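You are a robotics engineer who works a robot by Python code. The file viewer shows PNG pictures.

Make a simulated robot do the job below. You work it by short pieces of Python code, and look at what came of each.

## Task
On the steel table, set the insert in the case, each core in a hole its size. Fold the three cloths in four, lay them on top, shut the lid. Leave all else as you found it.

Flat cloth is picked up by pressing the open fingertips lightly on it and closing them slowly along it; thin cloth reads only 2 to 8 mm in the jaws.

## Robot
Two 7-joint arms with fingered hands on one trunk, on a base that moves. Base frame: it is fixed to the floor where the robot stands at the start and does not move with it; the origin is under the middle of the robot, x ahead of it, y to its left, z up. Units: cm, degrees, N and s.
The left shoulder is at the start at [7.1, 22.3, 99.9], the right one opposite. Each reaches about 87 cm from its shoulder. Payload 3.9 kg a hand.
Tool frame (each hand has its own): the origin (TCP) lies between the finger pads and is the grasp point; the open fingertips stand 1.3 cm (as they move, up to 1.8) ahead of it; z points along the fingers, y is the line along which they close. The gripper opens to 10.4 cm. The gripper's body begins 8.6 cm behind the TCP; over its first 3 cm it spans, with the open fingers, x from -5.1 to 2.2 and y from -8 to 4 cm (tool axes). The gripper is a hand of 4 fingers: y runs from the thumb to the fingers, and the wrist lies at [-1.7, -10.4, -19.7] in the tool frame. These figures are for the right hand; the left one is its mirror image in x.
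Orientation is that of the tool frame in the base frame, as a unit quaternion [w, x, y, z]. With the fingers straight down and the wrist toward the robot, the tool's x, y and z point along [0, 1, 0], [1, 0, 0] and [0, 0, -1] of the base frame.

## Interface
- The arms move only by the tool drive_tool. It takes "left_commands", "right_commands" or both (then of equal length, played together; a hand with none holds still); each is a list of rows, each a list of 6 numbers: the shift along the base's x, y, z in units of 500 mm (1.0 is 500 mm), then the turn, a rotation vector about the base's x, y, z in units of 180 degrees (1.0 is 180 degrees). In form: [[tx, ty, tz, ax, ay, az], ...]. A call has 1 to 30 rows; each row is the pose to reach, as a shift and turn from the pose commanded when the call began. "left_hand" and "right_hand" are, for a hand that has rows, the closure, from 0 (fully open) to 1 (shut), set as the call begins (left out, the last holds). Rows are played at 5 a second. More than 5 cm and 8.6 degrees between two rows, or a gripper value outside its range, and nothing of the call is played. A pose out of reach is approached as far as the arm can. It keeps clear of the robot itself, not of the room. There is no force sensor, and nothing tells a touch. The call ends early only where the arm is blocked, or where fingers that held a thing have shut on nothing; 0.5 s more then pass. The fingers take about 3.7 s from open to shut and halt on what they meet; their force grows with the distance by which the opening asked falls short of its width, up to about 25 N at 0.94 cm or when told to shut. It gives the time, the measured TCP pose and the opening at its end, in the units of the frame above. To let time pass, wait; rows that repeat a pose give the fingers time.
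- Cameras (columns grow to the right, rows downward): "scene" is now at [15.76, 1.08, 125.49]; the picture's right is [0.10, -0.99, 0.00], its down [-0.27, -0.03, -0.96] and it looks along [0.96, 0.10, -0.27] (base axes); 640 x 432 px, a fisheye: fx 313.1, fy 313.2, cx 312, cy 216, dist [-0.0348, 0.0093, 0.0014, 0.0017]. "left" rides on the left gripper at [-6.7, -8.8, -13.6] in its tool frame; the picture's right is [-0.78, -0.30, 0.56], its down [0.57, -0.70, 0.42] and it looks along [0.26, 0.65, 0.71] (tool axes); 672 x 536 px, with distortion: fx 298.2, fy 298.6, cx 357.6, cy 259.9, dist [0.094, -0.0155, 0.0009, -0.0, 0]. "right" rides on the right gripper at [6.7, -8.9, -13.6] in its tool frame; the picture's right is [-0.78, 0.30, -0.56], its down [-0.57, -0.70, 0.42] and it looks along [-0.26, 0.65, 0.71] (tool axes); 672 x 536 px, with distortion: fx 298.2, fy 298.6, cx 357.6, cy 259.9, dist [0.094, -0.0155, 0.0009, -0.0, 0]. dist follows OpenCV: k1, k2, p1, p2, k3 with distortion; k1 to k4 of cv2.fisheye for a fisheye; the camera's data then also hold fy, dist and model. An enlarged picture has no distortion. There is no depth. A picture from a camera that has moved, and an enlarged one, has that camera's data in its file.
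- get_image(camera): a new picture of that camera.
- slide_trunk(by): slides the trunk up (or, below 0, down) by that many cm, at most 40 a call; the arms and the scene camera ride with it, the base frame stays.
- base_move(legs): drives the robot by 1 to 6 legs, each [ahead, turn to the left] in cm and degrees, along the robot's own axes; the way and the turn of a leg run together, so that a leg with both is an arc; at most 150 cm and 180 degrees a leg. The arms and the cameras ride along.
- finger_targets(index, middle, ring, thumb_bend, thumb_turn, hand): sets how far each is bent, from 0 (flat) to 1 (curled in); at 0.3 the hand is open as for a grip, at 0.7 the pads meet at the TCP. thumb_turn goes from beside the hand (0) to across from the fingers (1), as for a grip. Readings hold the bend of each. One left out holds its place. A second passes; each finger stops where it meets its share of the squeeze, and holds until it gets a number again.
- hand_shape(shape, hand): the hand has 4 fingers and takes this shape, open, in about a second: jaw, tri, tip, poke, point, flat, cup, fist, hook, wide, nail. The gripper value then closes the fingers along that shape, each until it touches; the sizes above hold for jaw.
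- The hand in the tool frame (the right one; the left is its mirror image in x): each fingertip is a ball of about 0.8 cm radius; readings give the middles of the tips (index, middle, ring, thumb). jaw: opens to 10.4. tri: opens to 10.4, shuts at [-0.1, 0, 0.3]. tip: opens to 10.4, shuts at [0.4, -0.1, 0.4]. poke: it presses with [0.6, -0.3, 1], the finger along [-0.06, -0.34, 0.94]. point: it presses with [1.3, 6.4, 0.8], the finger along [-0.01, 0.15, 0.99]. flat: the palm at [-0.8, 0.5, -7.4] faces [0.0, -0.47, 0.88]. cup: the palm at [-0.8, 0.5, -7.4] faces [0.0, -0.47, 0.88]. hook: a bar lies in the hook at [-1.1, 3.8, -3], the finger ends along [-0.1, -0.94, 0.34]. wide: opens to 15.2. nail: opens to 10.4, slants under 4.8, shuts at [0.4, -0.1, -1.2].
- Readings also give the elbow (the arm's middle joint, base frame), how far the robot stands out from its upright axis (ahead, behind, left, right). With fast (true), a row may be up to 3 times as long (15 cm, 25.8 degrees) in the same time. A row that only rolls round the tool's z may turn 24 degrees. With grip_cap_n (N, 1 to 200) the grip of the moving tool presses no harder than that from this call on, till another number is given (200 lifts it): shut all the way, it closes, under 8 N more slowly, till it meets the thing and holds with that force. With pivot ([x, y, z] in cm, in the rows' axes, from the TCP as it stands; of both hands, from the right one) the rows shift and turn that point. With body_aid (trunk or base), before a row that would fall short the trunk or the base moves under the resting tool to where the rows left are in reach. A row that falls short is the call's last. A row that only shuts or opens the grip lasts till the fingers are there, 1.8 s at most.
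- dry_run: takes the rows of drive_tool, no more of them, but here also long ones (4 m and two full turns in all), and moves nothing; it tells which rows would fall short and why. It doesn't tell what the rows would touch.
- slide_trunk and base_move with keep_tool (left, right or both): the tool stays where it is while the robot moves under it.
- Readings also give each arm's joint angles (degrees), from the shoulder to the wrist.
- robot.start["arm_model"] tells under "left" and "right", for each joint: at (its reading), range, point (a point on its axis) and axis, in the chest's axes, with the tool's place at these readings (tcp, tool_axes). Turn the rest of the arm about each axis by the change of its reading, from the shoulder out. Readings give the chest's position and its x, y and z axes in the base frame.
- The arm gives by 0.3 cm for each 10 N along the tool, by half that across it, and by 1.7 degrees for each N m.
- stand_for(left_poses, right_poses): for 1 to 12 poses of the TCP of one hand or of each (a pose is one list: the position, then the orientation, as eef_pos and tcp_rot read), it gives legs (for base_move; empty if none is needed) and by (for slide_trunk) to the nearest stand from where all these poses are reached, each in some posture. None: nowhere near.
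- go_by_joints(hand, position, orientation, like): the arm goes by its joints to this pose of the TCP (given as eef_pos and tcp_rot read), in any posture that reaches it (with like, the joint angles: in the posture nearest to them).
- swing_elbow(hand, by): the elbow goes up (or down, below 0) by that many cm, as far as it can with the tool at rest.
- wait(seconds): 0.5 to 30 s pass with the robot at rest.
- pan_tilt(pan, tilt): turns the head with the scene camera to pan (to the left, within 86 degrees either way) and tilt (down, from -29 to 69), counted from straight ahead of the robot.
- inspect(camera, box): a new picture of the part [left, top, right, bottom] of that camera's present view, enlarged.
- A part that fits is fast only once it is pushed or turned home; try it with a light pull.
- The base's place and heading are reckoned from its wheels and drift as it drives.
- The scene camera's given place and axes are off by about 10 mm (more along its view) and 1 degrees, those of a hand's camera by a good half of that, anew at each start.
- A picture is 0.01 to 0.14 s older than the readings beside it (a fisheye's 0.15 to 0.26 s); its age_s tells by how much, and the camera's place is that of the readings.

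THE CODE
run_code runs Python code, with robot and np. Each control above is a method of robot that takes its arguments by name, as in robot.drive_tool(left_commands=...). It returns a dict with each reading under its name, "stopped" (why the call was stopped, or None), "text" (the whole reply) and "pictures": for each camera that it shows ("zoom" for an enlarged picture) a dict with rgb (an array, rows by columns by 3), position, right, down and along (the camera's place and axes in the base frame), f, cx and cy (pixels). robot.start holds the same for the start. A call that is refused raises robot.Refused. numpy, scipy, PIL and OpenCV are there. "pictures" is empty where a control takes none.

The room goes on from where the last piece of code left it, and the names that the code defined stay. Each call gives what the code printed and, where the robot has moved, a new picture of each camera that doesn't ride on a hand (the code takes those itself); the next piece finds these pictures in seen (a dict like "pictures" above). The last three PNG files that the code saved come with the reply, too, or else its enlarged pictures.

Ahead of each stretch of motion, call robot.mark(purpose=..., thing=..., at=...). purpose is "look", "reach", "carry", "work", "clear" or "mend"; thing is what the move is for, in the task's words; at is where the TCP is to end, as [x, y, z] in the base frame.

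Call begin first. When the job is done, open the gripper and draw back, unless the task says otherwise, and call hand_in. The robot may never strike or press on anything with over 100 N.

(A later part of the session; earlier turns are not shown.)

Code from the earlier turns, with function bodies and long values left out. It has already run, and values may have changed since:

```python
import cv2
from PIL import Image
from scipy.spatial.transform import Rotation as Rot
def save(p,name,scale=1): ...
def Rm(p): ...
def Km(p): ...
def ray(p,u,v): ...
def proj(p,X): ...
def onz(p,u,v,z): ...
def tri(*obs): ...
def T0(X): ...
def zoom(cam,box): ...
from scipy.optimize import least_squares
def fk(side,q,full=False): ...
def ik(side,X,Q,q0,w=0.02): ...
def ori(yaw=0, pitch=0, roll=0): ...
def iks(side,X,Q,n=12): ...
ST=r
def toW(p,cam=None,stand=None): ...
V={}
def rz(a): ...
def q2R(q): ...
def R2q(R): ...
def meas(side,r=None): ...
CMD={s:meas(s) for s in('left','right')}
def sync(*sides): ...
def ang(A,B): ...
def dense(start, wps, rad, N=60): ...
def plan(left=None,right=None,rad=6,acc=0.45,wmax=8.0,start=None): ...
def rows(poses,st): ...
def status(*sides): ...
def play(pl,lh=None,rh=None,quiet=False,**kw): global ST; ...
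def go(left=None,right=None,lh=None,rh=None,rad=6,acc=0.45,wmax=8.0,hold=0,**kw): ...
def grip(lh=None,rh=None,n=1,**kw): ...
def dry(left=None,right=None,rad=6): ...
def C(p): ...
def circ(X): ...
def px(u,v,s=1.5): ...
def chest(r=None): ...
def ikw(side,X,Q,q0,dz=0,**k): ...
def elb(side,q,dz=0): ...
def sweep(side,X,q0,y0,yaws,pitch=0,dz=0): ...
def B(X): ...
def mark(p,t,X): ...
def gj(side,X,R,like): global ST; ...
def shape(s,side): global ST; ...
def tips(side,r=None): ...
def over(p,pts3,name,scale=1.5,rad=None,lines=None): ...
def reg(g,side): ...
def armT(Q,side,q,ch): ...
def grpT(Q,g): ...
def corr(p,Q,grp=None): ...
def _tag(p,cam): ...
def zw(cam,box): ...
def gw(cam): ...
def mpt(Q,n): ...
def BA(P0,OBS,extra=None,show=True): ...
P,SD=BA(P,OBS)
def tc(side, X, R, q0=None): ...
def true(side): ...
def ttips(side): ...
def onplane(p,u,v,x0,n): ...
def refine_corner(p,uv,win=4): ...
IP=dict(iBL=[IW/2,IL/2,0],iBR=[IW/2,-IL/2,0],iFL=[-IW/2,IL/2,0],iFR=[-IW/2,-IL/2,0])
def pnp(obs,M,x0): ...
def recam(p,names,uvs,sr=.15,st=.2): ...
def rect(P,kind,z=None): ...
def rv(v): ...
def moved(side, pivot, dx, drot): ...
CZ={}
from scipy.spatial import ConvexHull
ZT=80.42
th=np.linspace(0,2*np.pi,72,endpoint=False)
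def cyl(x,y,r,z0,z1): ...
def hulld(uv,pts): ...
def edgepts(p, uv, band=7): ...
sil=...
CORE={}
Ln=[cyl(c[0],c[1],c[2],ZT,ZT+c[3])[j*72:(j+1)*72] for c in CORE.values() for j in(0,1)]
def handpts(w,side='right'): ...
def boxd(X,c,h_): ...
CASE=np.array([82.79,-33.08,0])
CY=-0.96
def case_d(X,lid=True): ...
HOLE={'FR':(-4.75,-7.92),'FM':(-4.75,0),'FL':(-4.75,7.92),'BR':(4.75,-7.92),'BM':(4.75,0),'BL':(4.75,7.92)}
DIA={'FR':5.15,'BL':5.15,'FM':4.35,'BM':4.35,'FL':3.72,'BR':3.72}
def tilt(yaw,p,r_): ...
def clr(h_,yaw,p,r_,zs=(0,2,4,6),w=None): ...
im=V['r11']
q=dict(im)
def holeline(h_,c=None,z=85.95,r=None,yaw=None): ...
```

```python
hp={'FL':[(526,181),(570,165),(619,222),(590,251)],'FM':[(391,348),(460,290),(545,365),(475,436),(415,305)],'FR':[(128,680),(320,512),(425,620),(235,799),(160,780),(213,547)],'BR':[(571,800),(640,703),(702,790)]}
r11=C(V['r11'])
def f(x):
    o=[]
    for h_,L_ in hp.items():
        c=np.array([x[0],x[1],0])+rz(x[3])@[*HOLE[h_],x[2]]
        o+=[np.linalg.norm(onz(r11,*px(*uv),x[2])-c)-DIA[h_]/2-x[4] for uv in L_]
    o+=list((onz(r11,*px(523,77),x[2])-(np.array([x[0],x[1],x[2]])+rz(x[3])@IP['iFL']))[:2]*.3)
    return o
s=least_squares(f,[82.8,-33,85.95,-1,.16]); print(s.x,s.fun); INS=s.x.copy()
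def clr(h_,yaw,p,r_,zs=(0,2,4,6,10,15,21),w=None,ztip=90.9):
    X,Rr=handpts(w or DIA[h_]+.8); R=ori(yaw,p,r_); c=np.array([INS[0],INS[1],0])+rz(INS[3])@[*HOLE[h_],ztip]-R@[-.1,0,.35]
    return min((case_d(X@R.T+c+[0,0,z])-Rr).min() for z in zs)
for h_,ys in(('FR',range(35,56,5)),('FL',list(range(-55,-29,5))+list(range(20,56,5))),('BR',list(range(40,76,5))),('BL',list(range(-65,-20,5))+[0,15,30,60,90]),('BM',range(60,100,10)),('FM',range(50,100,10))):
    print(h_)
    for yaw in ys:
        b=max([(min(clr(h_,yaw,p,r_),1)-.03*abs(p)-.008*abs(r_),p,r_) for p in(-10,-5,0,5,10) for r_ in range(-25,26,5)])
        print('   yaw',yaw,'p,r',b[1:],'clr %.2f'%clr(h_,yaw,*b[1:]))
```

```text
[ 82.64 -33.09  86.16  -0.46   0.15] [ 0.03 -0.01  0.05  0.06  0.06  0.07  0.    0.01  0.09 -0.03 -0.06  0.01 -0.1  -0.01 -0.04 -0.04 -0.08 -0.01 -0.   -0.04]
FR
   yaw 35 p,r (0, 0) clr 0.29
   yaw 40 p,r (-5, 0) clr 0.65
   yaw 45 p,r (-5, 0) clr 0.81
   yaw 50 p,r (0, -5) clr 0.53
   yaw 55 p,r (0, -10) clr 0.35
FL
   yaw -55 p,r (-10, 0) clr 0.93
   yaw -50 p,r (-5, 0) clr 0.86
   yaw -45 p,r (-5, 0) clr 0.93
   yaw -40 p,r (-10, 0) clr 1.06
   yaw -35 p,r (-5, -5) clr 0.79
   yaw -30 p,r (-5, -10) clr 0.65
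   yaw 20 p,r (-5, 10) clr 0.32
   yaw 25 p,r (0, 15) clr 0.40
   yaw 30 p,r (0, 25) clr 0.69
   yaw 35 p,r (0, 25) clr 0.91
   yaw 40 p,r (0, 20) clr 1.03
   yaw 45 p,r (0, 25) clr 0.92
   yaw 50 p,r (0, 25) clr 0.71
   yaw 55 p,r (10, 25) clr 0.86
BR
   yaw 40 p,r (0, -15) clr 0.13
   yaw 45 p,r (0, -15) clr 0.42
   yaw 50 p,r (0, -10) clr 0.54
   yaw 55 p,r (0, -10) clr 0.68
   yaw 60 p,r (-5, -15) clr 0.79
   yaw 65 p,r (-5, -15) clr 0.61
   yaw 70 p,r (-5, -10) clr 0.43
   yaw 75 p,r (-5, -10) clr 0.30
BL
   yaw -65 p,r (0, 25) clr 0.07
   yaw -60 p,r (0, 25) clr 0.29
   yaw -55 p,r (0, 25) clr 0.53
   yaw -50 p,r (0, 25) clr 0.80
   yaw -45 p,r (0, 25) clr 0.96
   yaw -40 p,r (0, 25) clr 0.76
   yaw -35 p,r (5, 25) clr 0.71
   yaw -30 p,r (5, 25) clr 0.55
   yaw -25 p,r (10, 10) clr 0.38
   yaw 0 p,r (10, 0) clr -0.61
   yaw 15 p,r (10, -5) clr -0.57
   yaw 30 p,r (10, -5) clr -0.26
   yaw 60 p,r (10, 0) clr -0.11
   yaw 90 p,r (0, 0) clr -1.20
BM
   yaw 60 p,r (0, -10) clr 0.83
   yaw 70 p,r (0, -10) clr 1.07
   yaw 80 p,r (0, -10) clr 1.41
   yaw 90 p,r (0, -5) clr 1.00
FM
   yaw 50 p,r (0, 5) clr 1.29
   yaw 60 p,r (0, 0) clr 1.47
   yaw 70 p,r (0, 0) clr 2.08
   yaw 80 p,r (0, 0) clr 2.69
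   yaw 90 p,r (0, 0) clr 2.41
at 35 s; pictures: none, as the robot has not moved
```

```python
G0=np.array([-.1,.08,.35]); HC=10.4
def holeC(h_,z=None): return np.array([INS[0],INS[1],0])+rz(INS[3])@[*HOLE[h_],INS[2] if z is None else z]
STANDING=dict(CORE)
def check(pl,side,w,skip=(),held=None):
    X,Rr=handpts(w,side); worst=(99,)
    for i,(x,R) in enumerate(pl[side]):
        x=x+[.55,0,.4]*np.array(side=='right'); Y=X@R.T+x; rr=Rr
        if held is not None:
            Y=np.r_[Y,np.linspace(held[0],held[1],6)@R.T+x]; rr=np.r_[Rr,[held[2]]*6]
        d=(case_d(Y)-rr).min(); worst=min(worst,(round(d,2),i,'case'))
        for k,c in STANDING.items():
            if k in skip: continue
            dr=np.hypot(Y[:,0]-c[0],Y[:,1]-c[1])-c[2]; dz=Y[:,2]-(ZT+HC); d=(np.hypot(np.maximum(dr,0),np.maximum(dz,0))-rr).min(); worst=min(worst,(round(d,2),i,k))
    print('least clearance',worst)
def closure(w): return float(np.clip(1-w/10.35,0,1))
def W_(side,X,R,sp=4.6,q0=None): return (*tc(side,X,R,q0),sp)
xt,Rt=true('right'); c=CORE['c2']; Rg=ori(85,0,-10); Xg=np.array([c[0],c[1],ZT+HC-1.25])-Rg@G0
wp=[W_('right',[xt[0],xt[1],107],Rt),W_('right',[Xg[0],Xg[1],107],Rg),W_('right',Xg+[0,0,4],Rg),W_('right',Xg,Rg,1.8)]
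pl=plan(right=wp,rad=[5,5,0]); check(pl,'right',6.6,skip=('c2',))
print(clr('BM',85,0,-10))
mark('reach','core',Xg); play(pl,rh=closure(6.6))
def corefit(views,x0,r,h=HC,free=(0,1,2,3,4),band=(9,5,3),top_cut=0.,name=None,prior=(.5,.5,.5,4,4)):
    # x: bottom centre (3), tilt about x,y (deg)
    x0=np.array(x0,float); x=x0.copy(); free=list(free)
    def pts(x): return cyl(0,0,r,.1,h-.1)@rv([x[3],x[4],0]).T+x[:3]
    for b in band:
        E=[]
        for p,mask in views:
            e=edgepts(p,proj(p,pts(x)),b*p.get('bs',1))
            if len(e):
                if top_cut>0:
                    ax=rv([x[3],x[4],0])[:,2]; keep=[]
                    for u,v in e:
                        o,d=ray(p,u,v); t=np.linalg.lstsq(np.c_[ax,-d],o-x[:3],rcond=None)[0][0]; keep.append(t<h-top_cut)
                    e=e[np.array(keep)]
                if mask is not None and len(e):
                    Y,rr=mask; uv=proj(p,Y); dep=(Y-p['position'])@p['along']; ok=dep>1
                    e=e[(np.linalg.norm(e[:,None]-uv[ok][None],axis=2)>(1.25*rr*p['f']/dep)[ok][None]).all(1)]
            E.append(e)
        def f(y):
            z=x0.copy(); z[free]=y
            return np.concatenate([hulld(proj(p,pts(z)),e)*np.linalg.norm(z[:3]-p['position'])/p['f']/.04 for (p,_),e in zip(views,E) if len(e)]+[((z-x0)/np.array(prior))[free]])
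        s=least_squares(f,x[free],loss='soft_l1'); x[free]=s.x
    print('core',x,'n',[len(e) for e in E],'rms',np.sqrt(np.mean(s.fun**2)).round(2))
    if name:
        ims=[]
        for (p,_),e in zip(views,E):
            im=np.clip(255*(p['rgb']/255.)**.7,0,255).astype(np.uint8).copy(); uv=proj(p,pts(x)); H=ConvexHull(uv)
            cv2.polylines(im,[(uv[H.vertices]*8).round().astype(np.int32)],True,(0,255,255),1,cv2.LINE_AA,3)
            for u,v in e: cv2.circle(im,(int(round(u)),int(round(v))),1,(255,0,0),-1)
            ims.append(cv2.copyMakeBorder(im,0,640-im.shape[0],0,0,cv2.BORDER_CONSTANT))
        Image.fromarray(np.hstack(ims)).save(name)
    return x
def zat(cam,X,pad=1.15,minsz=30):
    p=C(gw(cam)); uv=proj(p,X); lo,hi=uv.min(0),uv.max(0); c=(lo+hi)/2; h_=max((hi-lo).max()*pad,minsz)/2
    H,W=p['rgb'].shape[:2]; b=[max(0,c[0]-h_),max(0,c[1]-h_),min(W,c[0]+h_),min(H,c[1]+h_)]
    return C(zw(cam,b))
def hmask(side='right'):
    x,R=true(side); X,Rr=handpts(ST[side+'_gripper_width'],side); return X@R.T+x,Rr
def look_core(x0,r,name='a.png',cams=('right','scene'),**k):
    Y=cyl(0,0,r,0,HC)@rv([x0[3],x0[4],0]).T+x0[:3]; m=hmask()
    return corefit([(zat(cm,Y,1.3),m) for cm in cams],x0,r,name=name,**k)
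x=look_core([c[0],c[1],ZT,0,0],c[2],free=(0,1,2),cams=('right',))
```

```text
least clearance (np.float64(2.07), 12, 'case')
1.6124543804448799
rows 14 t 38.5 chest z 124.87
right at [ 66.1  -21.43  89.52] off [-0.1   0.01 -0.04] rot off [-0.11 -0.23  0.09] w 6.83 q [ 17  90 -44 134  92 -36 -50] elb [ 38. -51. 124.]
core [ 66.97 -21.7   80.73   0.     0.  ] n [70] rms 0.72
at 38 s; pictures: scene, a.png
```

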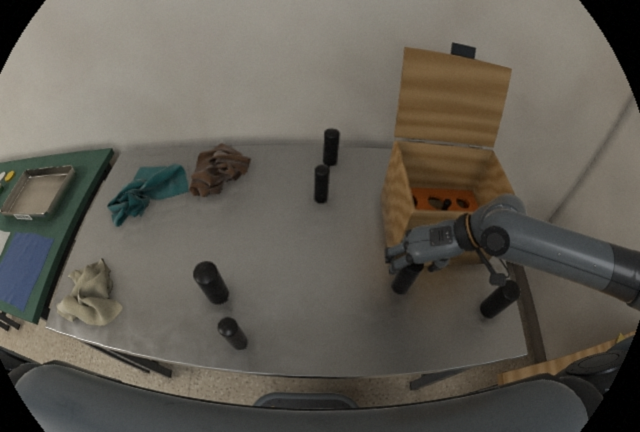

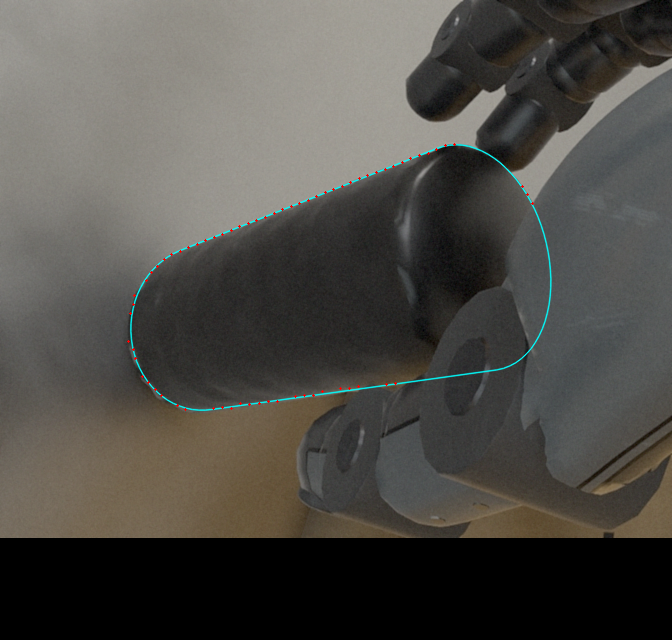

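```python
def pick_carry(k,h_,yaw_place,Rg,zstop,mid=None,yawpick=None):
    global HELD
    c=CORE[k]; grip(rh=1.0,n=2,quiet=True); print('w',ST['right_gripper_width'],ST['right_fingertips'])
    xt,Rt=true('right'); STANDING.pop(k,None)
    bot=Rt.T@(np.array([c[0],c[1],ZT])-xt); tp=np.array(ST['right_fingertips'])
    HELD=(bot,Rt.T@[0,0,1.],c[2])
    Rp=rz(yaw_place-yawpick)@Rt; Xp=holeC(h_,zstop)-Rp@bot; zc=103.5+(xt[2]-ZT)
    mark('carry','core',holeC(h_,81.55)-Rp@bot)
    a=0.15
    wp=[W_('right',[xt[0],xt[1],zc],rz(a*(yaw_place-yawpick))@Rt)]
    q=ikw('right',Xp,ori(yaw_place),[40,65,-45,90,80,-70,60-1.4*yaw_place])[0]
    wp+=[W_('right',[Xp[0],Xp[1],max(zc,Xp[2]+.8)],Rp,q0=q),W_('right',Xp,Rp,3.5,q0=q)]
    pl=plan(right=wp,rad=[3.5,3.5],acc=.35); check(pl,'right',2*c[2],held=(bot+HELD[1]*c[2]*.4,bot+HELD[1]*8,c[2]))
    return play(pl)
def held_guess():
    xt,Rt=true('right'); b=Rt@HELD[0]+xt; a=Rt@HELD[1]; return np.r_[b,-np.degrees(a[1]),np.degrees(a[0])]
pick_carry('c2','BM',85,Rg,88.0,yawpick=85)
g=held_guess(); print(g)
x=look_core(g,HELD[2],top_cut=1.5)
Zh=zat('right',np.r_[holeline('BM',INS[:3],INS[2],yaw=INS[3]),holeline('FM',INS[:3],INS[2],yaw=INS[3])],1.4)
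def bright(p,g=.6): q=dict(p); q['rgb']=np.clip(255*(p['rgb']/255.)**g*1.1,0,255).astype(np.uint8); return q
def hl(h_): return holeline(h_,INS[:3],INS[2],yaw=INS[3])
over(bright(Zh),None,'b.png',lines=[hl(h_) for h_ in HOLE])
```

```text
w 3.58 [[0.87, 2.42, 0.39], [-1.04, 2.62, 0.43], [-2.94, -0.67, -6.0], [-0.01, -2.75, 0.33]]
least clearance (np.float64(1.8), 7, 'case')
rows 17 t 45.3 chest z 124.87
right at [ 86.73 -33.01  97.03] off [ 0.06 -0.04  0.07] rot off [ 0.    0.23 -0.18] w 3.34 q [ 43  67 -38  82 109 -72 -75] elb [ 49. -46. 119.]
[ 87.4  -33.17  88.08   0.01   0.23]
core [ 87.71 -33.23  87.65  -0.61  -0.65] n [46, 49] rms 0.73
at 45 s; pictures: scene, a.png, b.png
```

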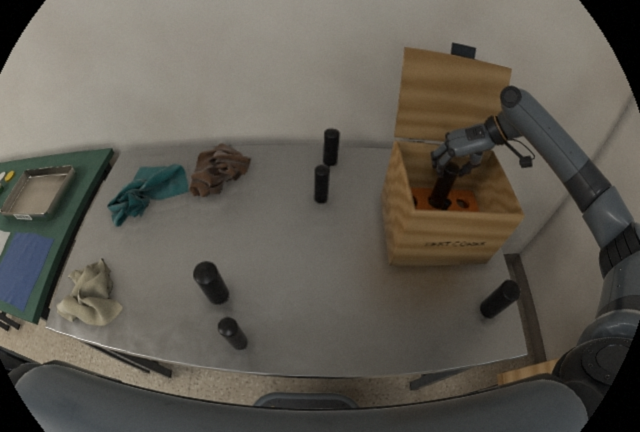

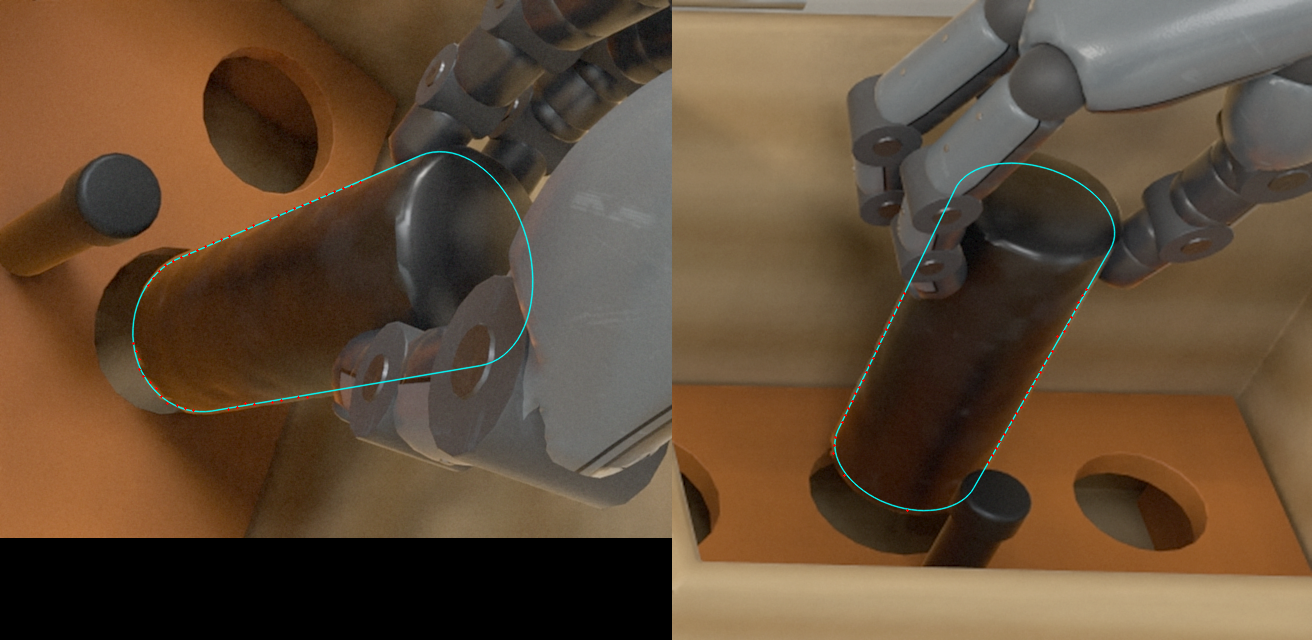

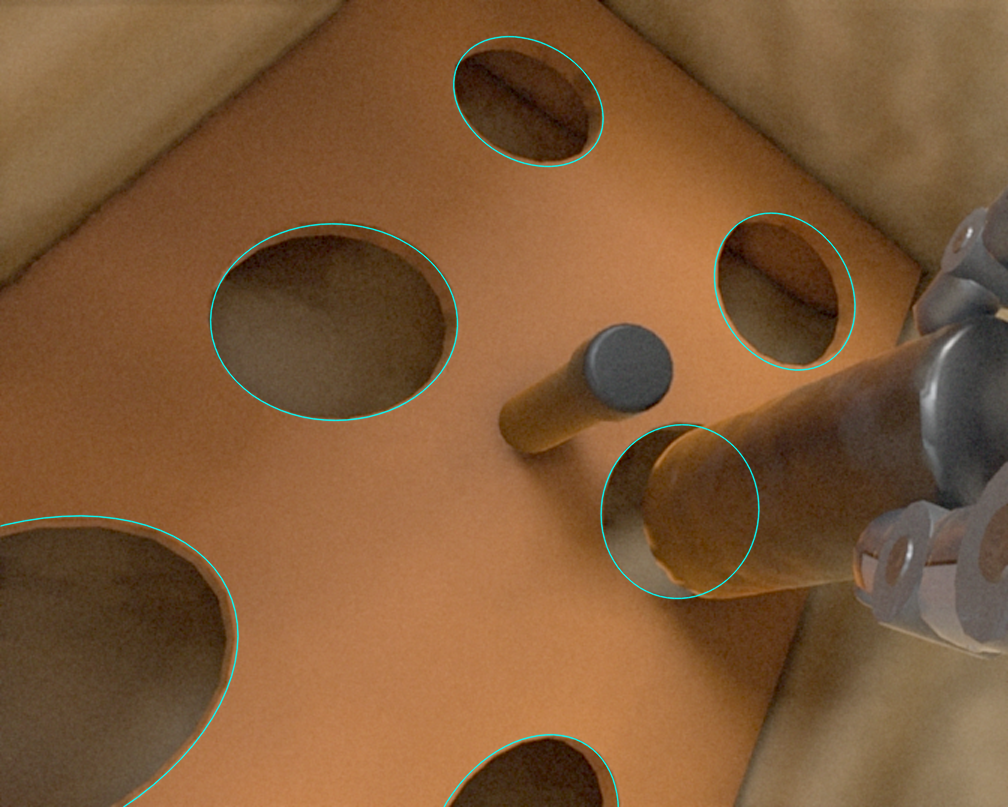

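```python
x=look_core(g,HELD[2],top_cut=1.5,free=(0,1,3,4))
x=look_core(g,HELD[2]+.03,top_cut=1.5,free=(0,1,3,4),cams=('right',),name=None)
print(holeC('BM'))
```

```text
core [ 87.68 -33.23  88.08  -0.67  -0.41] n [38, 47] rms 0.78
core [ 87.62 -33.3   88.08  -1.49   0.63] n [45] rms 0.69
[ 87.39 -33.13  86.16]
at 45 s; pictures: a.png
```

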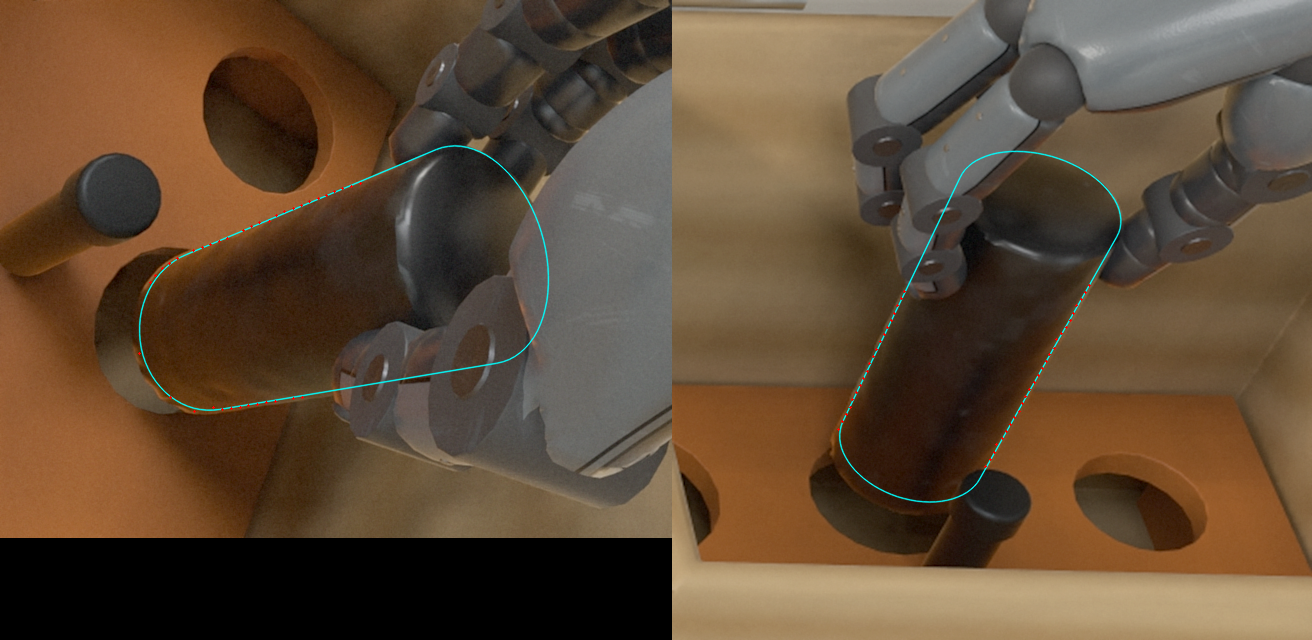

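```python
def offz(side='right'): return (meas(side)[0]-CMD[side][0])[2]
def insert(h_,x,level=True,zfloor=81.55):
    hc=holeC(h_); dr=[-x[3],-x[4],0] if level else [0,0,0]
    x1,R1=moved('right',x[:3],np.array([hc[0]-x[0],hc[1]-x[1],0]),dr); dz=lambda z:np.array([0,0,z-x[2]])
    go(right=[(x1+dz(min(x[2]-.3,INS[2]+.9)),R1,3.5),(x1+dz(INS[2]-.8),R1,.7)],rad=.3,quiet=True)
    print('entry off',meas('right')[0]-CMD['right'][0])
    if offz()>.25: status('right'); return False
    go(right=[(x1+dz(zfloor+.6),R1,1.6),(x1+dz(zfloor-.1),R1,.6)],rad=0); return True
ok=insert('BM',[87.65,-33.23,87.72,-.6,-.4])
save(bright(zat('right',cyl(*holeC('BM')[:2],3,82,92),1.3)),'a.png',1.5)
```

```text
entry off [ 0.03 -0.02  0.04]
rows 4 t 47.6 chest z 124.78
right at [ 86.45 -33.    90.69] off [-0.03 -0.03 -0.  ] rot off [-0.05 -0.02 -0.14] w 3.33 q [ 41  63 -41  78 108 -68 -80] elb [ 50. -45. 117.]
at 48 s; pictures: scene, a.png
```

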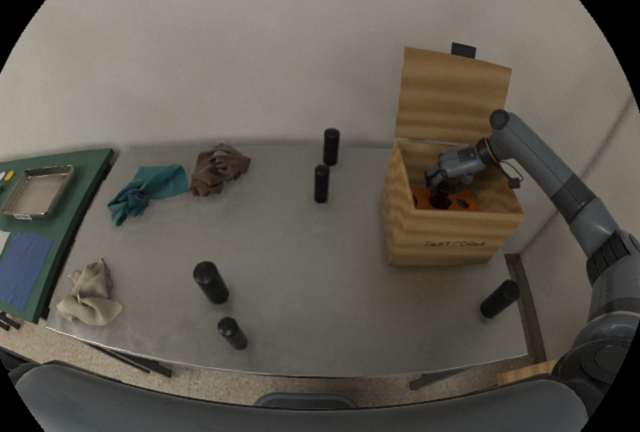

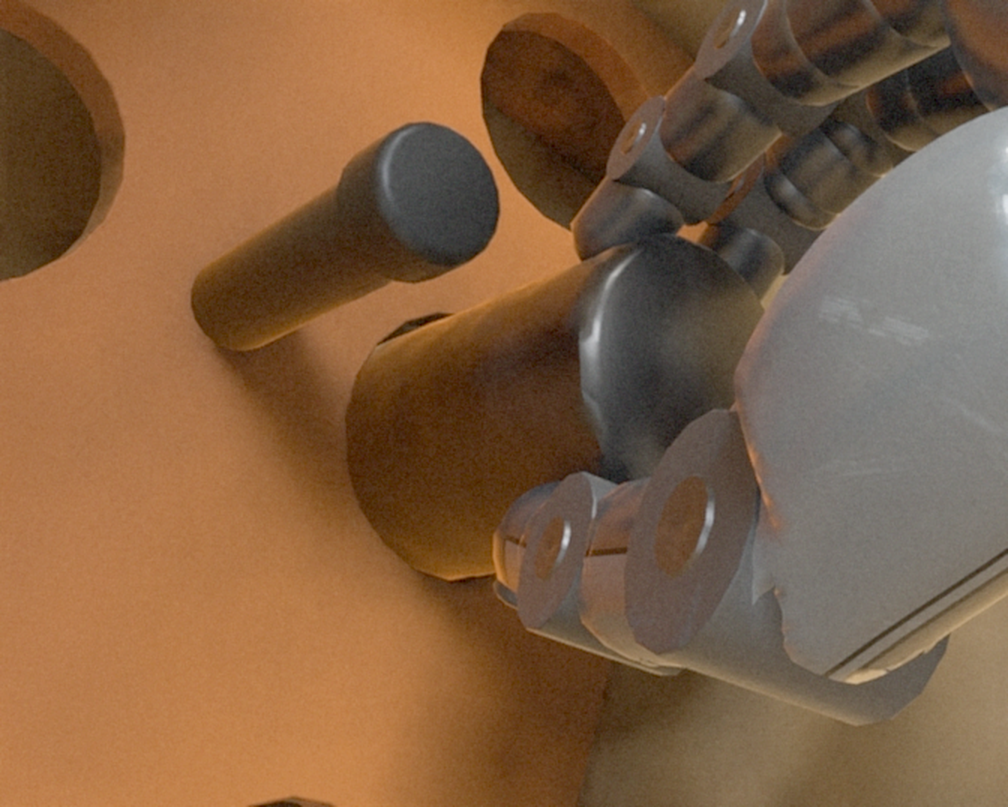

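```python
HC=10.6
def next_core(k,Rg,depth,w,zc=106,q0=None,hold=3):
    xt,Rt=true('right'); c=CORE[k]; Xg=np.array([c[0],c[1],ZT+10.45-depth])-Rg@G0
    E=Rot.from_matrix(Rg@Rt.T).as_rotvec()
    q=ikw('right',Xg,Rg,q0 if q0 is not None else ST['right_joint angles'])[0]
    wp=[W_('right',[xt[0],xt[1],zc],Rt),W_('right',[Xg[0],Xg[1],zc],Rot.from_rotvec(.85*E).as_matrix()@Rt,q0=q),W_('right',Xg+[0,0,4],Rg,q0=q),W_('right',Xg,Rg,1.8,q0=q)]
    pl=plan(right=wp,rad=[4,5,0]); pl['right']=[CMD['right']]*hold+pl['right']; check(pl,'right',w,skip=(k,)); return pl,Xg
def dryp(pl):
    n=len(next(iter(pl.values())));k=np.unique(np.linspace(0,n-1,min(n,30)).round().astype(int))
    r=robot.dry_run(**{s+'_commands':rows([p[i] for i in k],CMD[s]) for s,p in pl.items()});print(n,'rows:',r['text'].split('\n')[0]); return 'short' not in r['text'].split('\n')[0] or 'none' in r['text'].split('\n')[0]
print(clr('BR',57,-3,-12),clr('BR',57,-3,-12,w=6))
Rg=ori(57,-3,-12); pl,Xg=next_core('c3',Rg,1.3,6.0)
dryp(pl)
mark('reach','core',Xg); play(pl,rh=closure(6.0))
c=CORE['c3']; x=look_core([c[0],c[1],ZT,0,0],c[2],free=(0,1),cams=('right',))
```

```text
0.7176871154286069 0.40130194398923
least clearance (np.float64(1.71), 0, 'case')
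19 rows: every row is in reach
rows 19 t 52.9 chest z 124.82
right at [91.86 -3.53 89.43] off [-0.05  0.    0.06] rot off [ 0.25 -0.05 -0.04] w 6.09 q [ 57  36 -66  84  56 -49  -1] elb [ 59. -33. 114.]
core [92.75 -3.72 80.42  0.    0.  ] n [82] rms 0.62
at 53 s; pictures: scene, a.png
```

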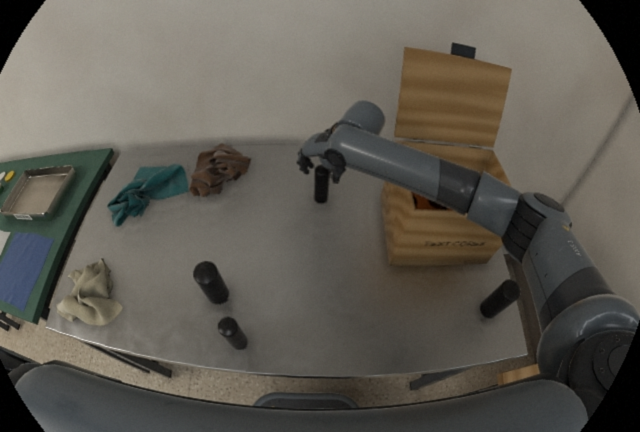

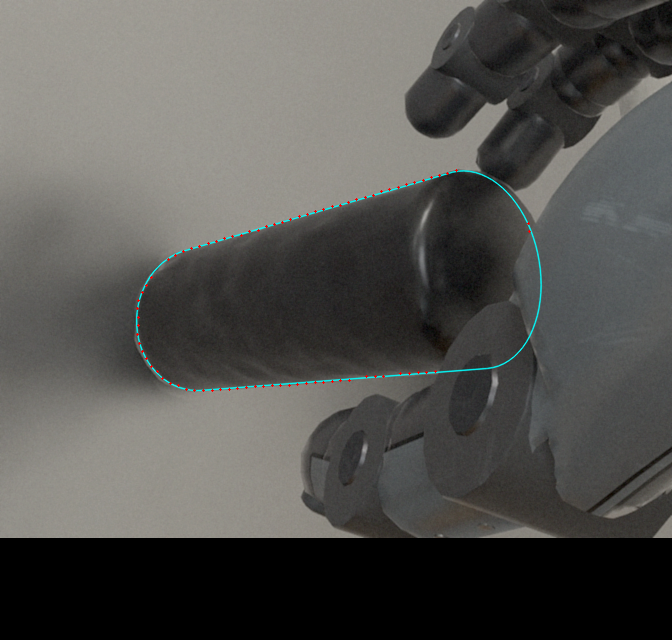

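```python
def pick_carry(k,h_,yaw_place,yawpick,xm,zstop=87.8,qp=None,via=None):
    global HELD
    c=CORE[k]; xt,Rt=true('right'); d=np.r_[(xm[:3]-(xt+Rt@G0))[:2],0]; assert np.linalg.norm(d)<1
    play({'right':[(CMD['right'][0]+d,CMD['right'][1])]*2},rh=1.0,quiet=True)
    w=ST['right_gripper_width']
    print('w',w,ST['right_fingertips'])
    if w>2*c[2]-.2: grip(rh=1.0,n=1,quiet=True); print('w',ST['right_gripper_width'])
    xt,Rt=true('right'); STANDING.pop(k,None)
    bot=Rt.T@(np.array([xm[0],xm[1],ZT-.15])-xt)
    HELD=(bot,Rt.T@[0,0,1.],c[2]); dy=yaw_place-yawpick
    Rp=rz(dy)@Rt; Xp=holeC(h_,zstop)-Rp@bot; zc=103.7+(xt[2]-ZT)
    mark('carry','core',holeC(h_,81.55)-Rp@bot)
    wp=[W_('right',[xt[0],xt[1],zc],rz(.3*dy)@Rt)]
    q=ikw('right',Xp,Rp,qp if qp is not None else [40,65,-45,90,80,-70,55-1.4*yaw_place])[0]
    wp+=[W_('right',[Xp[0],Xp[1],max(zc,Xp[2]+.8)],Rp,q0=q),W_('right',Xp,Rp,3.5,q0=q)]
    pl=plan(right=wp,rad=[3.5,3.0],acc=.35); check(pl,'right',2*c[2],held=(bot+HELD[1]*c[2]*.4,bot+HELD[1]*8,c[2]))
    if not dryp(pl): return False
    return play(pl)
def view_in(h_):
    g=held_guess(); print('guess',g,'hole',holeC(h_))
    x=look_core(g,HELD[2],top_cut=1.5)
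    Zh=zat('right',np.r_[hl(h_),hl('FM')],1.5); over(bright(Zh),None,'b.png',lines=[hl(k) for k in HOLE]); return x
if pick_carry('c3','BR',57,57,x): x=view_in('BR')
```

```text
w 3.1 [[0.92, 1.97, 0.34], [-1.14, 2.13, 0.3], [-2.97, -0.7, -5.52], [-0.07, -2.62, 0.33]]
least clearance (np.float64(1.05), 19, 'case')
20 rows: every row is in reach
rows 20 t 59.6 chest z 124.87
right at [ 86.69 -40.72  96.98] off [-0.04  0.02  0.04] rot off [ 0.04 -0.05  0.07] w 2.53 q [ 36  78 -38  90 100 -55 -50] elb [ 45. -49. 121.]
guess [ 87.32 -41.02  87.88   0.04  -0.1 ] hole [ 87.32 -41.05  86.16]
core [ 87.38 -41.17  87.83   0.03   0.06] n [57, 55] rms 0.91
at 60 s; pictures: scene, a.png, b.png
```

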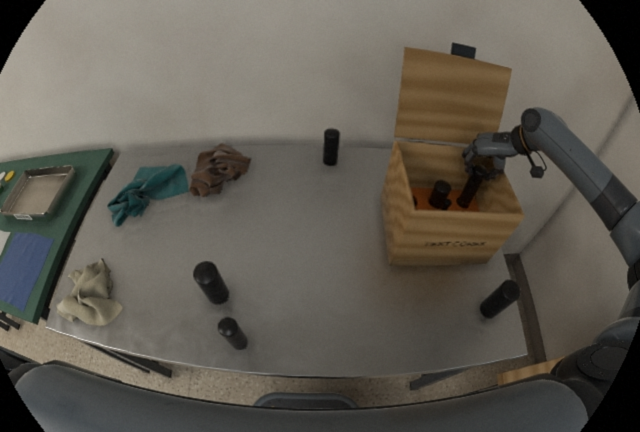

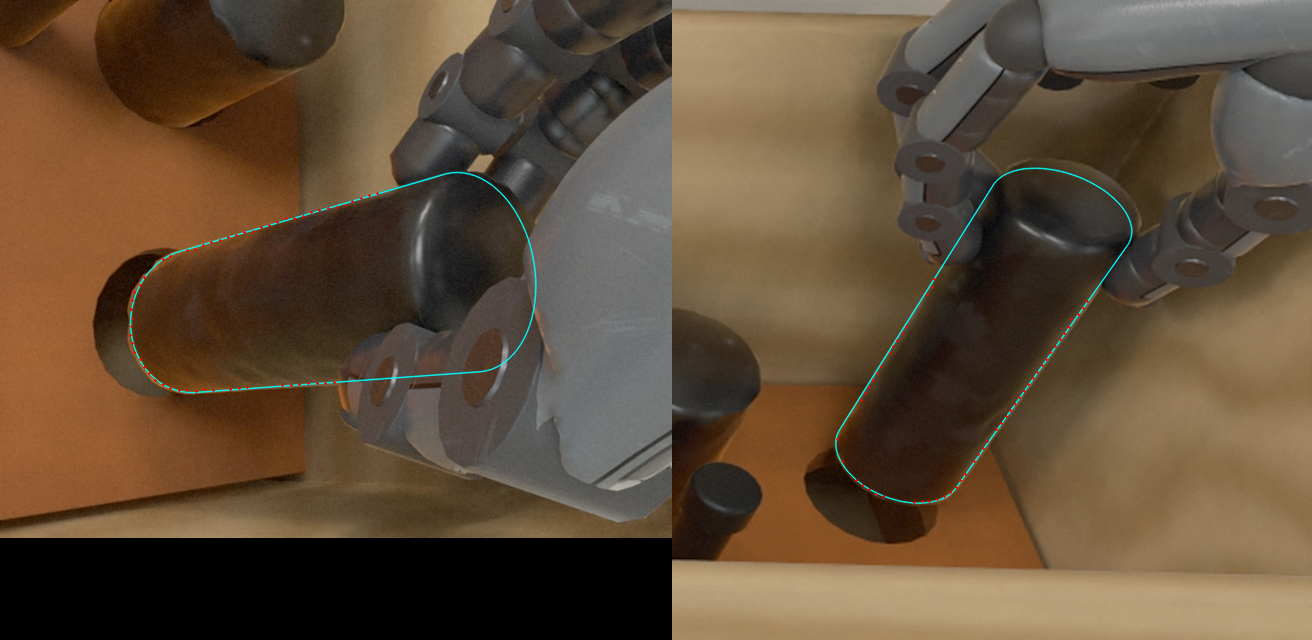

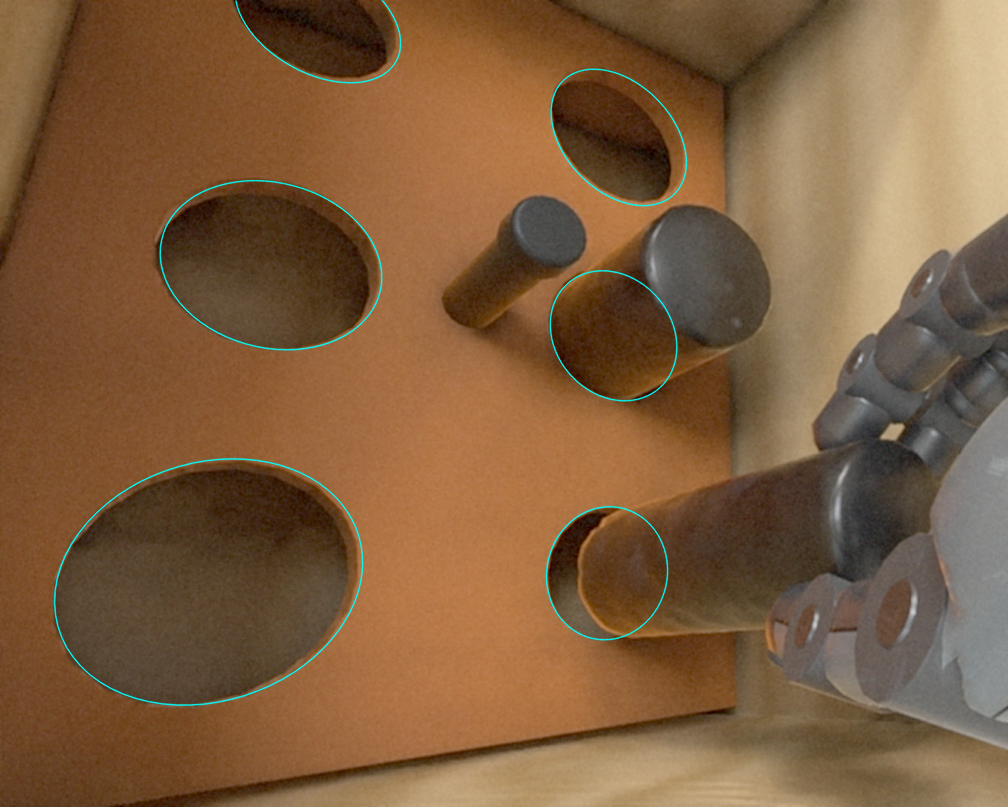

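```python
def next_core(k,Rg,depth,w,zc=106,q0=None,hold=3,w0=None):
    xt,Rt=true('right'); c=CORE[k]; Xg=np.array([c[0],c[1],ZT+10.45-depth])-Rg@G0
    E=Rot.from_matrix(Rg@Rt.T).as_rotvec(); u=(CASE-xt)*[1,1,0]; u=u/np.linalg.norm(u)*2.5
    q=ikw('right',Xg,Rg,q0 if q0 is not None else ST['right_joint angles'])[0]
    wp=[W_('right',xt+[0,0,3.0],Rt),W_('right',np.r_[(xt+u)[:2],zc],Rt),W_('right',[Xg[0],Xg[1],zc],Rot.from_rotvec(.85*E).as_matrix()@Rt,q0=q),W_('right',Xg+[0,0,4],Rg,q0=q),W_('right',Xg,Rg,1.8,q0=q)]
    pl=plan(right=wp,rad=[1,4,5,0]); check({'right':pl['right'][3:]},'right',w,skip=(k,)); pl['right']=[CMD['right']]*hold+pl['right']; return pl,Xg
def fetch(k,Rg,depth,w,**kw):
    pl,Xg=next_core(k,Rg,depth,w,**kw)
    if not dryp(pl): return None
    mark('reach','core',Xg); play(pl,rh=closure(w))
    c=CORE[k]; return look_core([c[0],c[1],ZT,0,0],c[2],free=(0,1),cams=('right',))
if insert('BR',x,zfloor=81.45):
    save(bright(zat('right',cyl(*holeC('BR')[:2],3,82,92),1.3)),'b.png',1.0)
    print(clr('FR',45,-5,0))
    x=fetch('c1',ori(45,-5,0),1.35,7.2)
```

```text
entry off [-0.03 -0.02  0.02]
rows 4 t 61.9 chest z 124.76
right at [ 86.63 -40.54  90.62] off [-0.04  0.07  0.16] rot off [0.14 0.11 0.07] w 2.53 q [ 34  73 -41  86  98 -50 -54] elb [ 45. -48. 119.]
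0.8145515519848203
least clearance (np.float64(2.79), 0, 'case')
19 rows: every row is in reach
rows 19 t 67.3 chest z 124.78
right at [ 58.81 -43.22  89.6 ] off [-0.01  0.03  0.04] rot off [-0.14  0.13  0.08] w 7.3 q [ 39 121 -80 126 139 -24 -68] elb [ 32. -49. 137.]
core [ 59.62 -43.5   80.42   0.     0.  ] n [63] rms 0.66
at 67 s; pictures: scene, b.png, a.png
```

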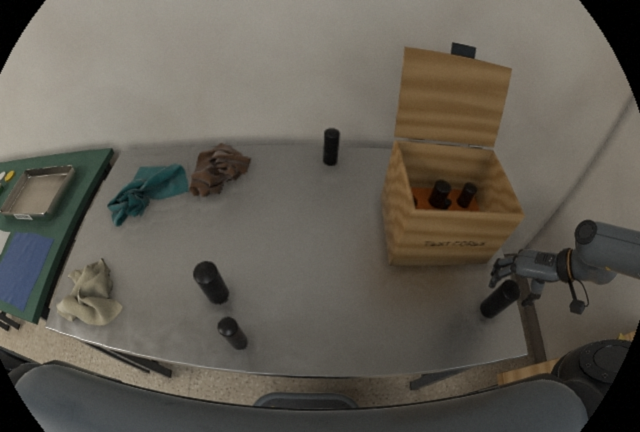

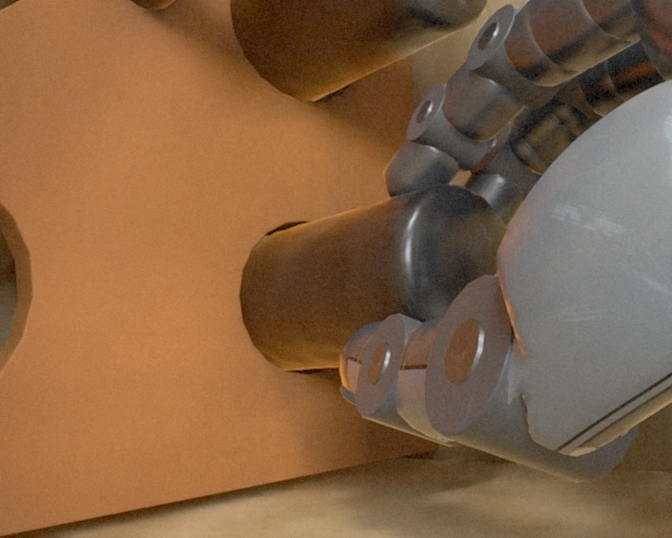

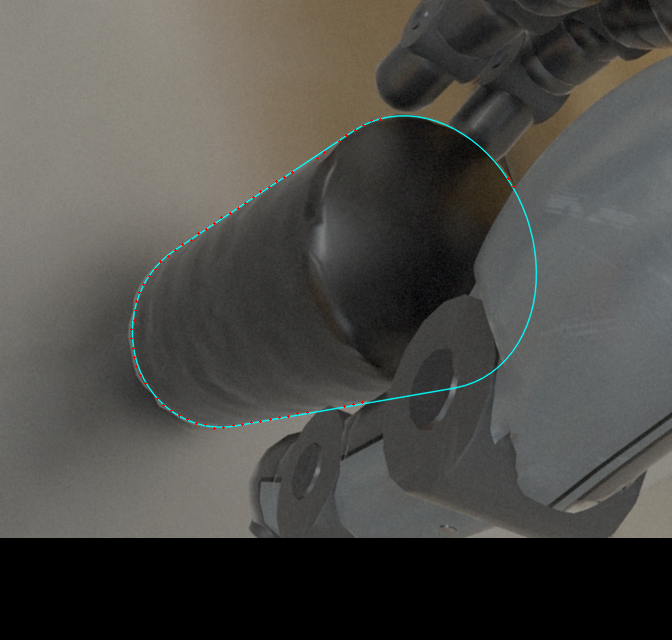

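```python
if pick_carry('c1','FR',45,45,x,zstop=99.5): x=view_in('FR')
```

```text
w 3.99 [[0.94, 2.89, 0.41], [-1.15, 2.87, 0.45], [-2.96, -0.55, -6.37], [-0.04, -3.03, 0.27]]
least clearance (np.float64(1.86), 9, 'case')
13 rows: every row is in reach
rows 13 t 73.9 chest z 124.91
right at [ 77.23 -40.74 108.69] off [-0.06  0.06  0.03] rot off [ 0.03  0.19 -0.22] w 3.96 q [ 58 106 -60 108 123 -57 -34] elb [ 38. -50. 134.]
guess [ 77.8  -40.92  99.55  -0.02   0.12] hole [ 77.82 -40.97  86.16]
core [ 77.64 -40.82  99.46   1.32   2.3 ] n [36, 59] rms 0.86
at 74 s; pictures: scene, a.png, b.png
```

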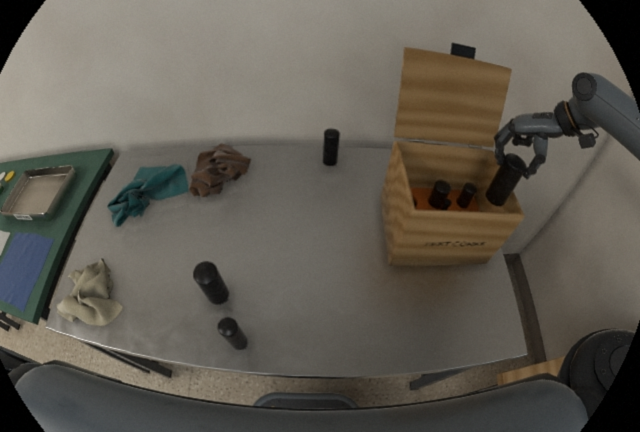

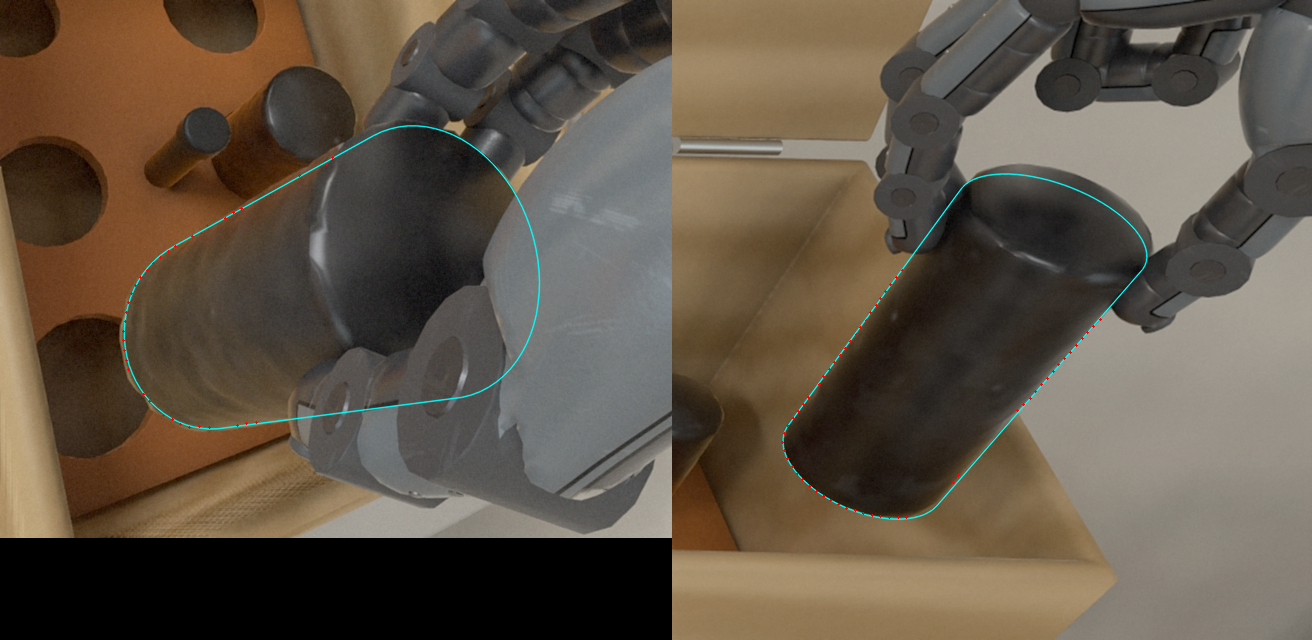

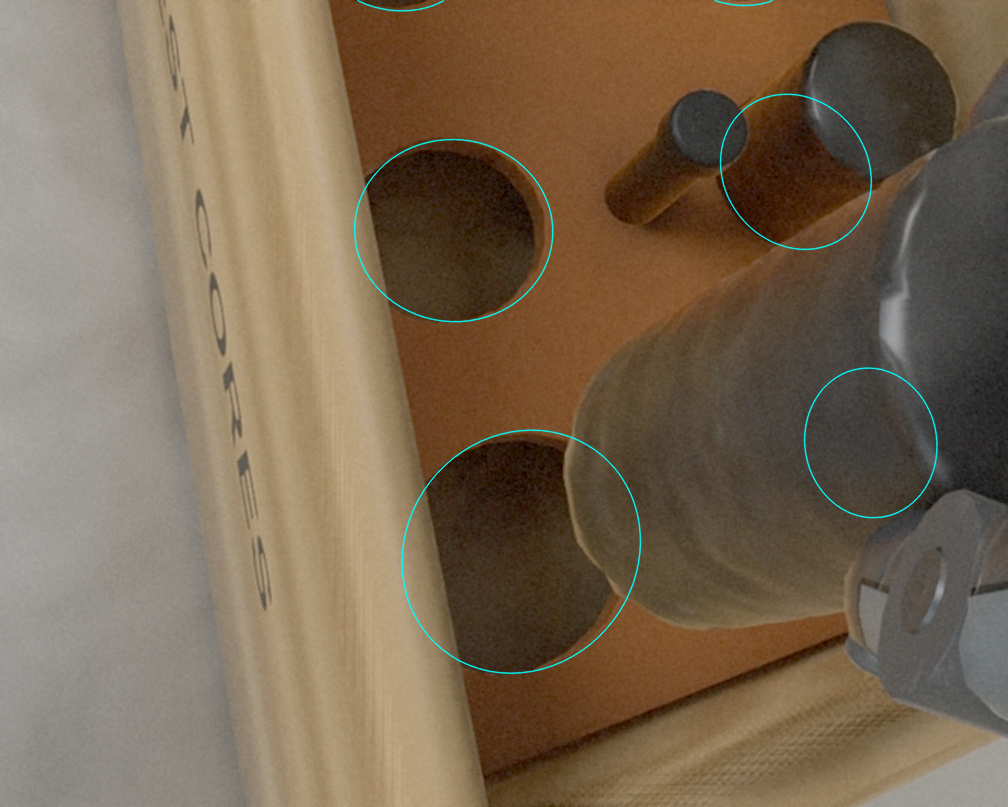

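```python
def rehole(p,hp,knob=None):
    def mk(e): q=dict(p); q['position']=p['position']+e; return q
    def f(e):
        q=mk(e); o=[(np.linalg.norm(onz(q,*px(*uv),INS[2])-holeC(h_))-DIA[h_]/2-INS[4])/.05 for h_,L_ in hp.items() for uv in L_]
        if knob: o+=list((onz(q,*px(*knob),INS[2]+5.72)[:2]-INS[:2])/.07)
        return np.r_[o,e/.2]
    s=least_squares(f,np.zeros(3)); print('cam shift',s.x,s.fun.round(1)); return s.x
Zh=zat('right',np.r_[hl('FR'),hl('FM')],1.5)
e=rehole(Zh,{'FM':[(545,228),(445,141),(450,319)],'FR':[(520,433),(500,672),(617,606)]},knob=(708,128))
def shifted(p,e): q=dict(p); q['position']=p['position']+e; return q
g=held_guess(); Y=cyl(0,0,HELD[2],0,HC)+g[:3]; m=hmask()
vr=shifted(zat('right',Y,1.3),e); vs=zat('scene',Y,1.3)
x=corefit([(vr,m),(vs,m)],g,HELD[2],top_cut=1.5,name='a.png')
x2=corefit([(vr,m)],g+np.r_[e,0,0],HELD[2],top_cut=0,free=(0,1,3,4))
over(zat('scene',np.r_[[mpt(P,'cFR')+[0,8,0]],[mpt(P,'cBR')],ttips('right')],1.3),ttips('right')[[0,1,3]],'b.png',rad=.8,lines=[rect(P,'n'),rect(P,'c')])
```

```text
cam shift [ 0.13 -0.03  0.08] [-0.3 -0.6 -1.3 -1.  -0.5  0.7 -0.8  0.5  0.7 -0.2  0.4]
core [ 77.81 -40.89  99.38   1.07   1.19] n [40, 70] rms 0.9
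core [ 77.75 -40.89  99.63   1.59  -0.37] n [34] rms 0.76
at 74 s; pictures: a.png, b.png
```

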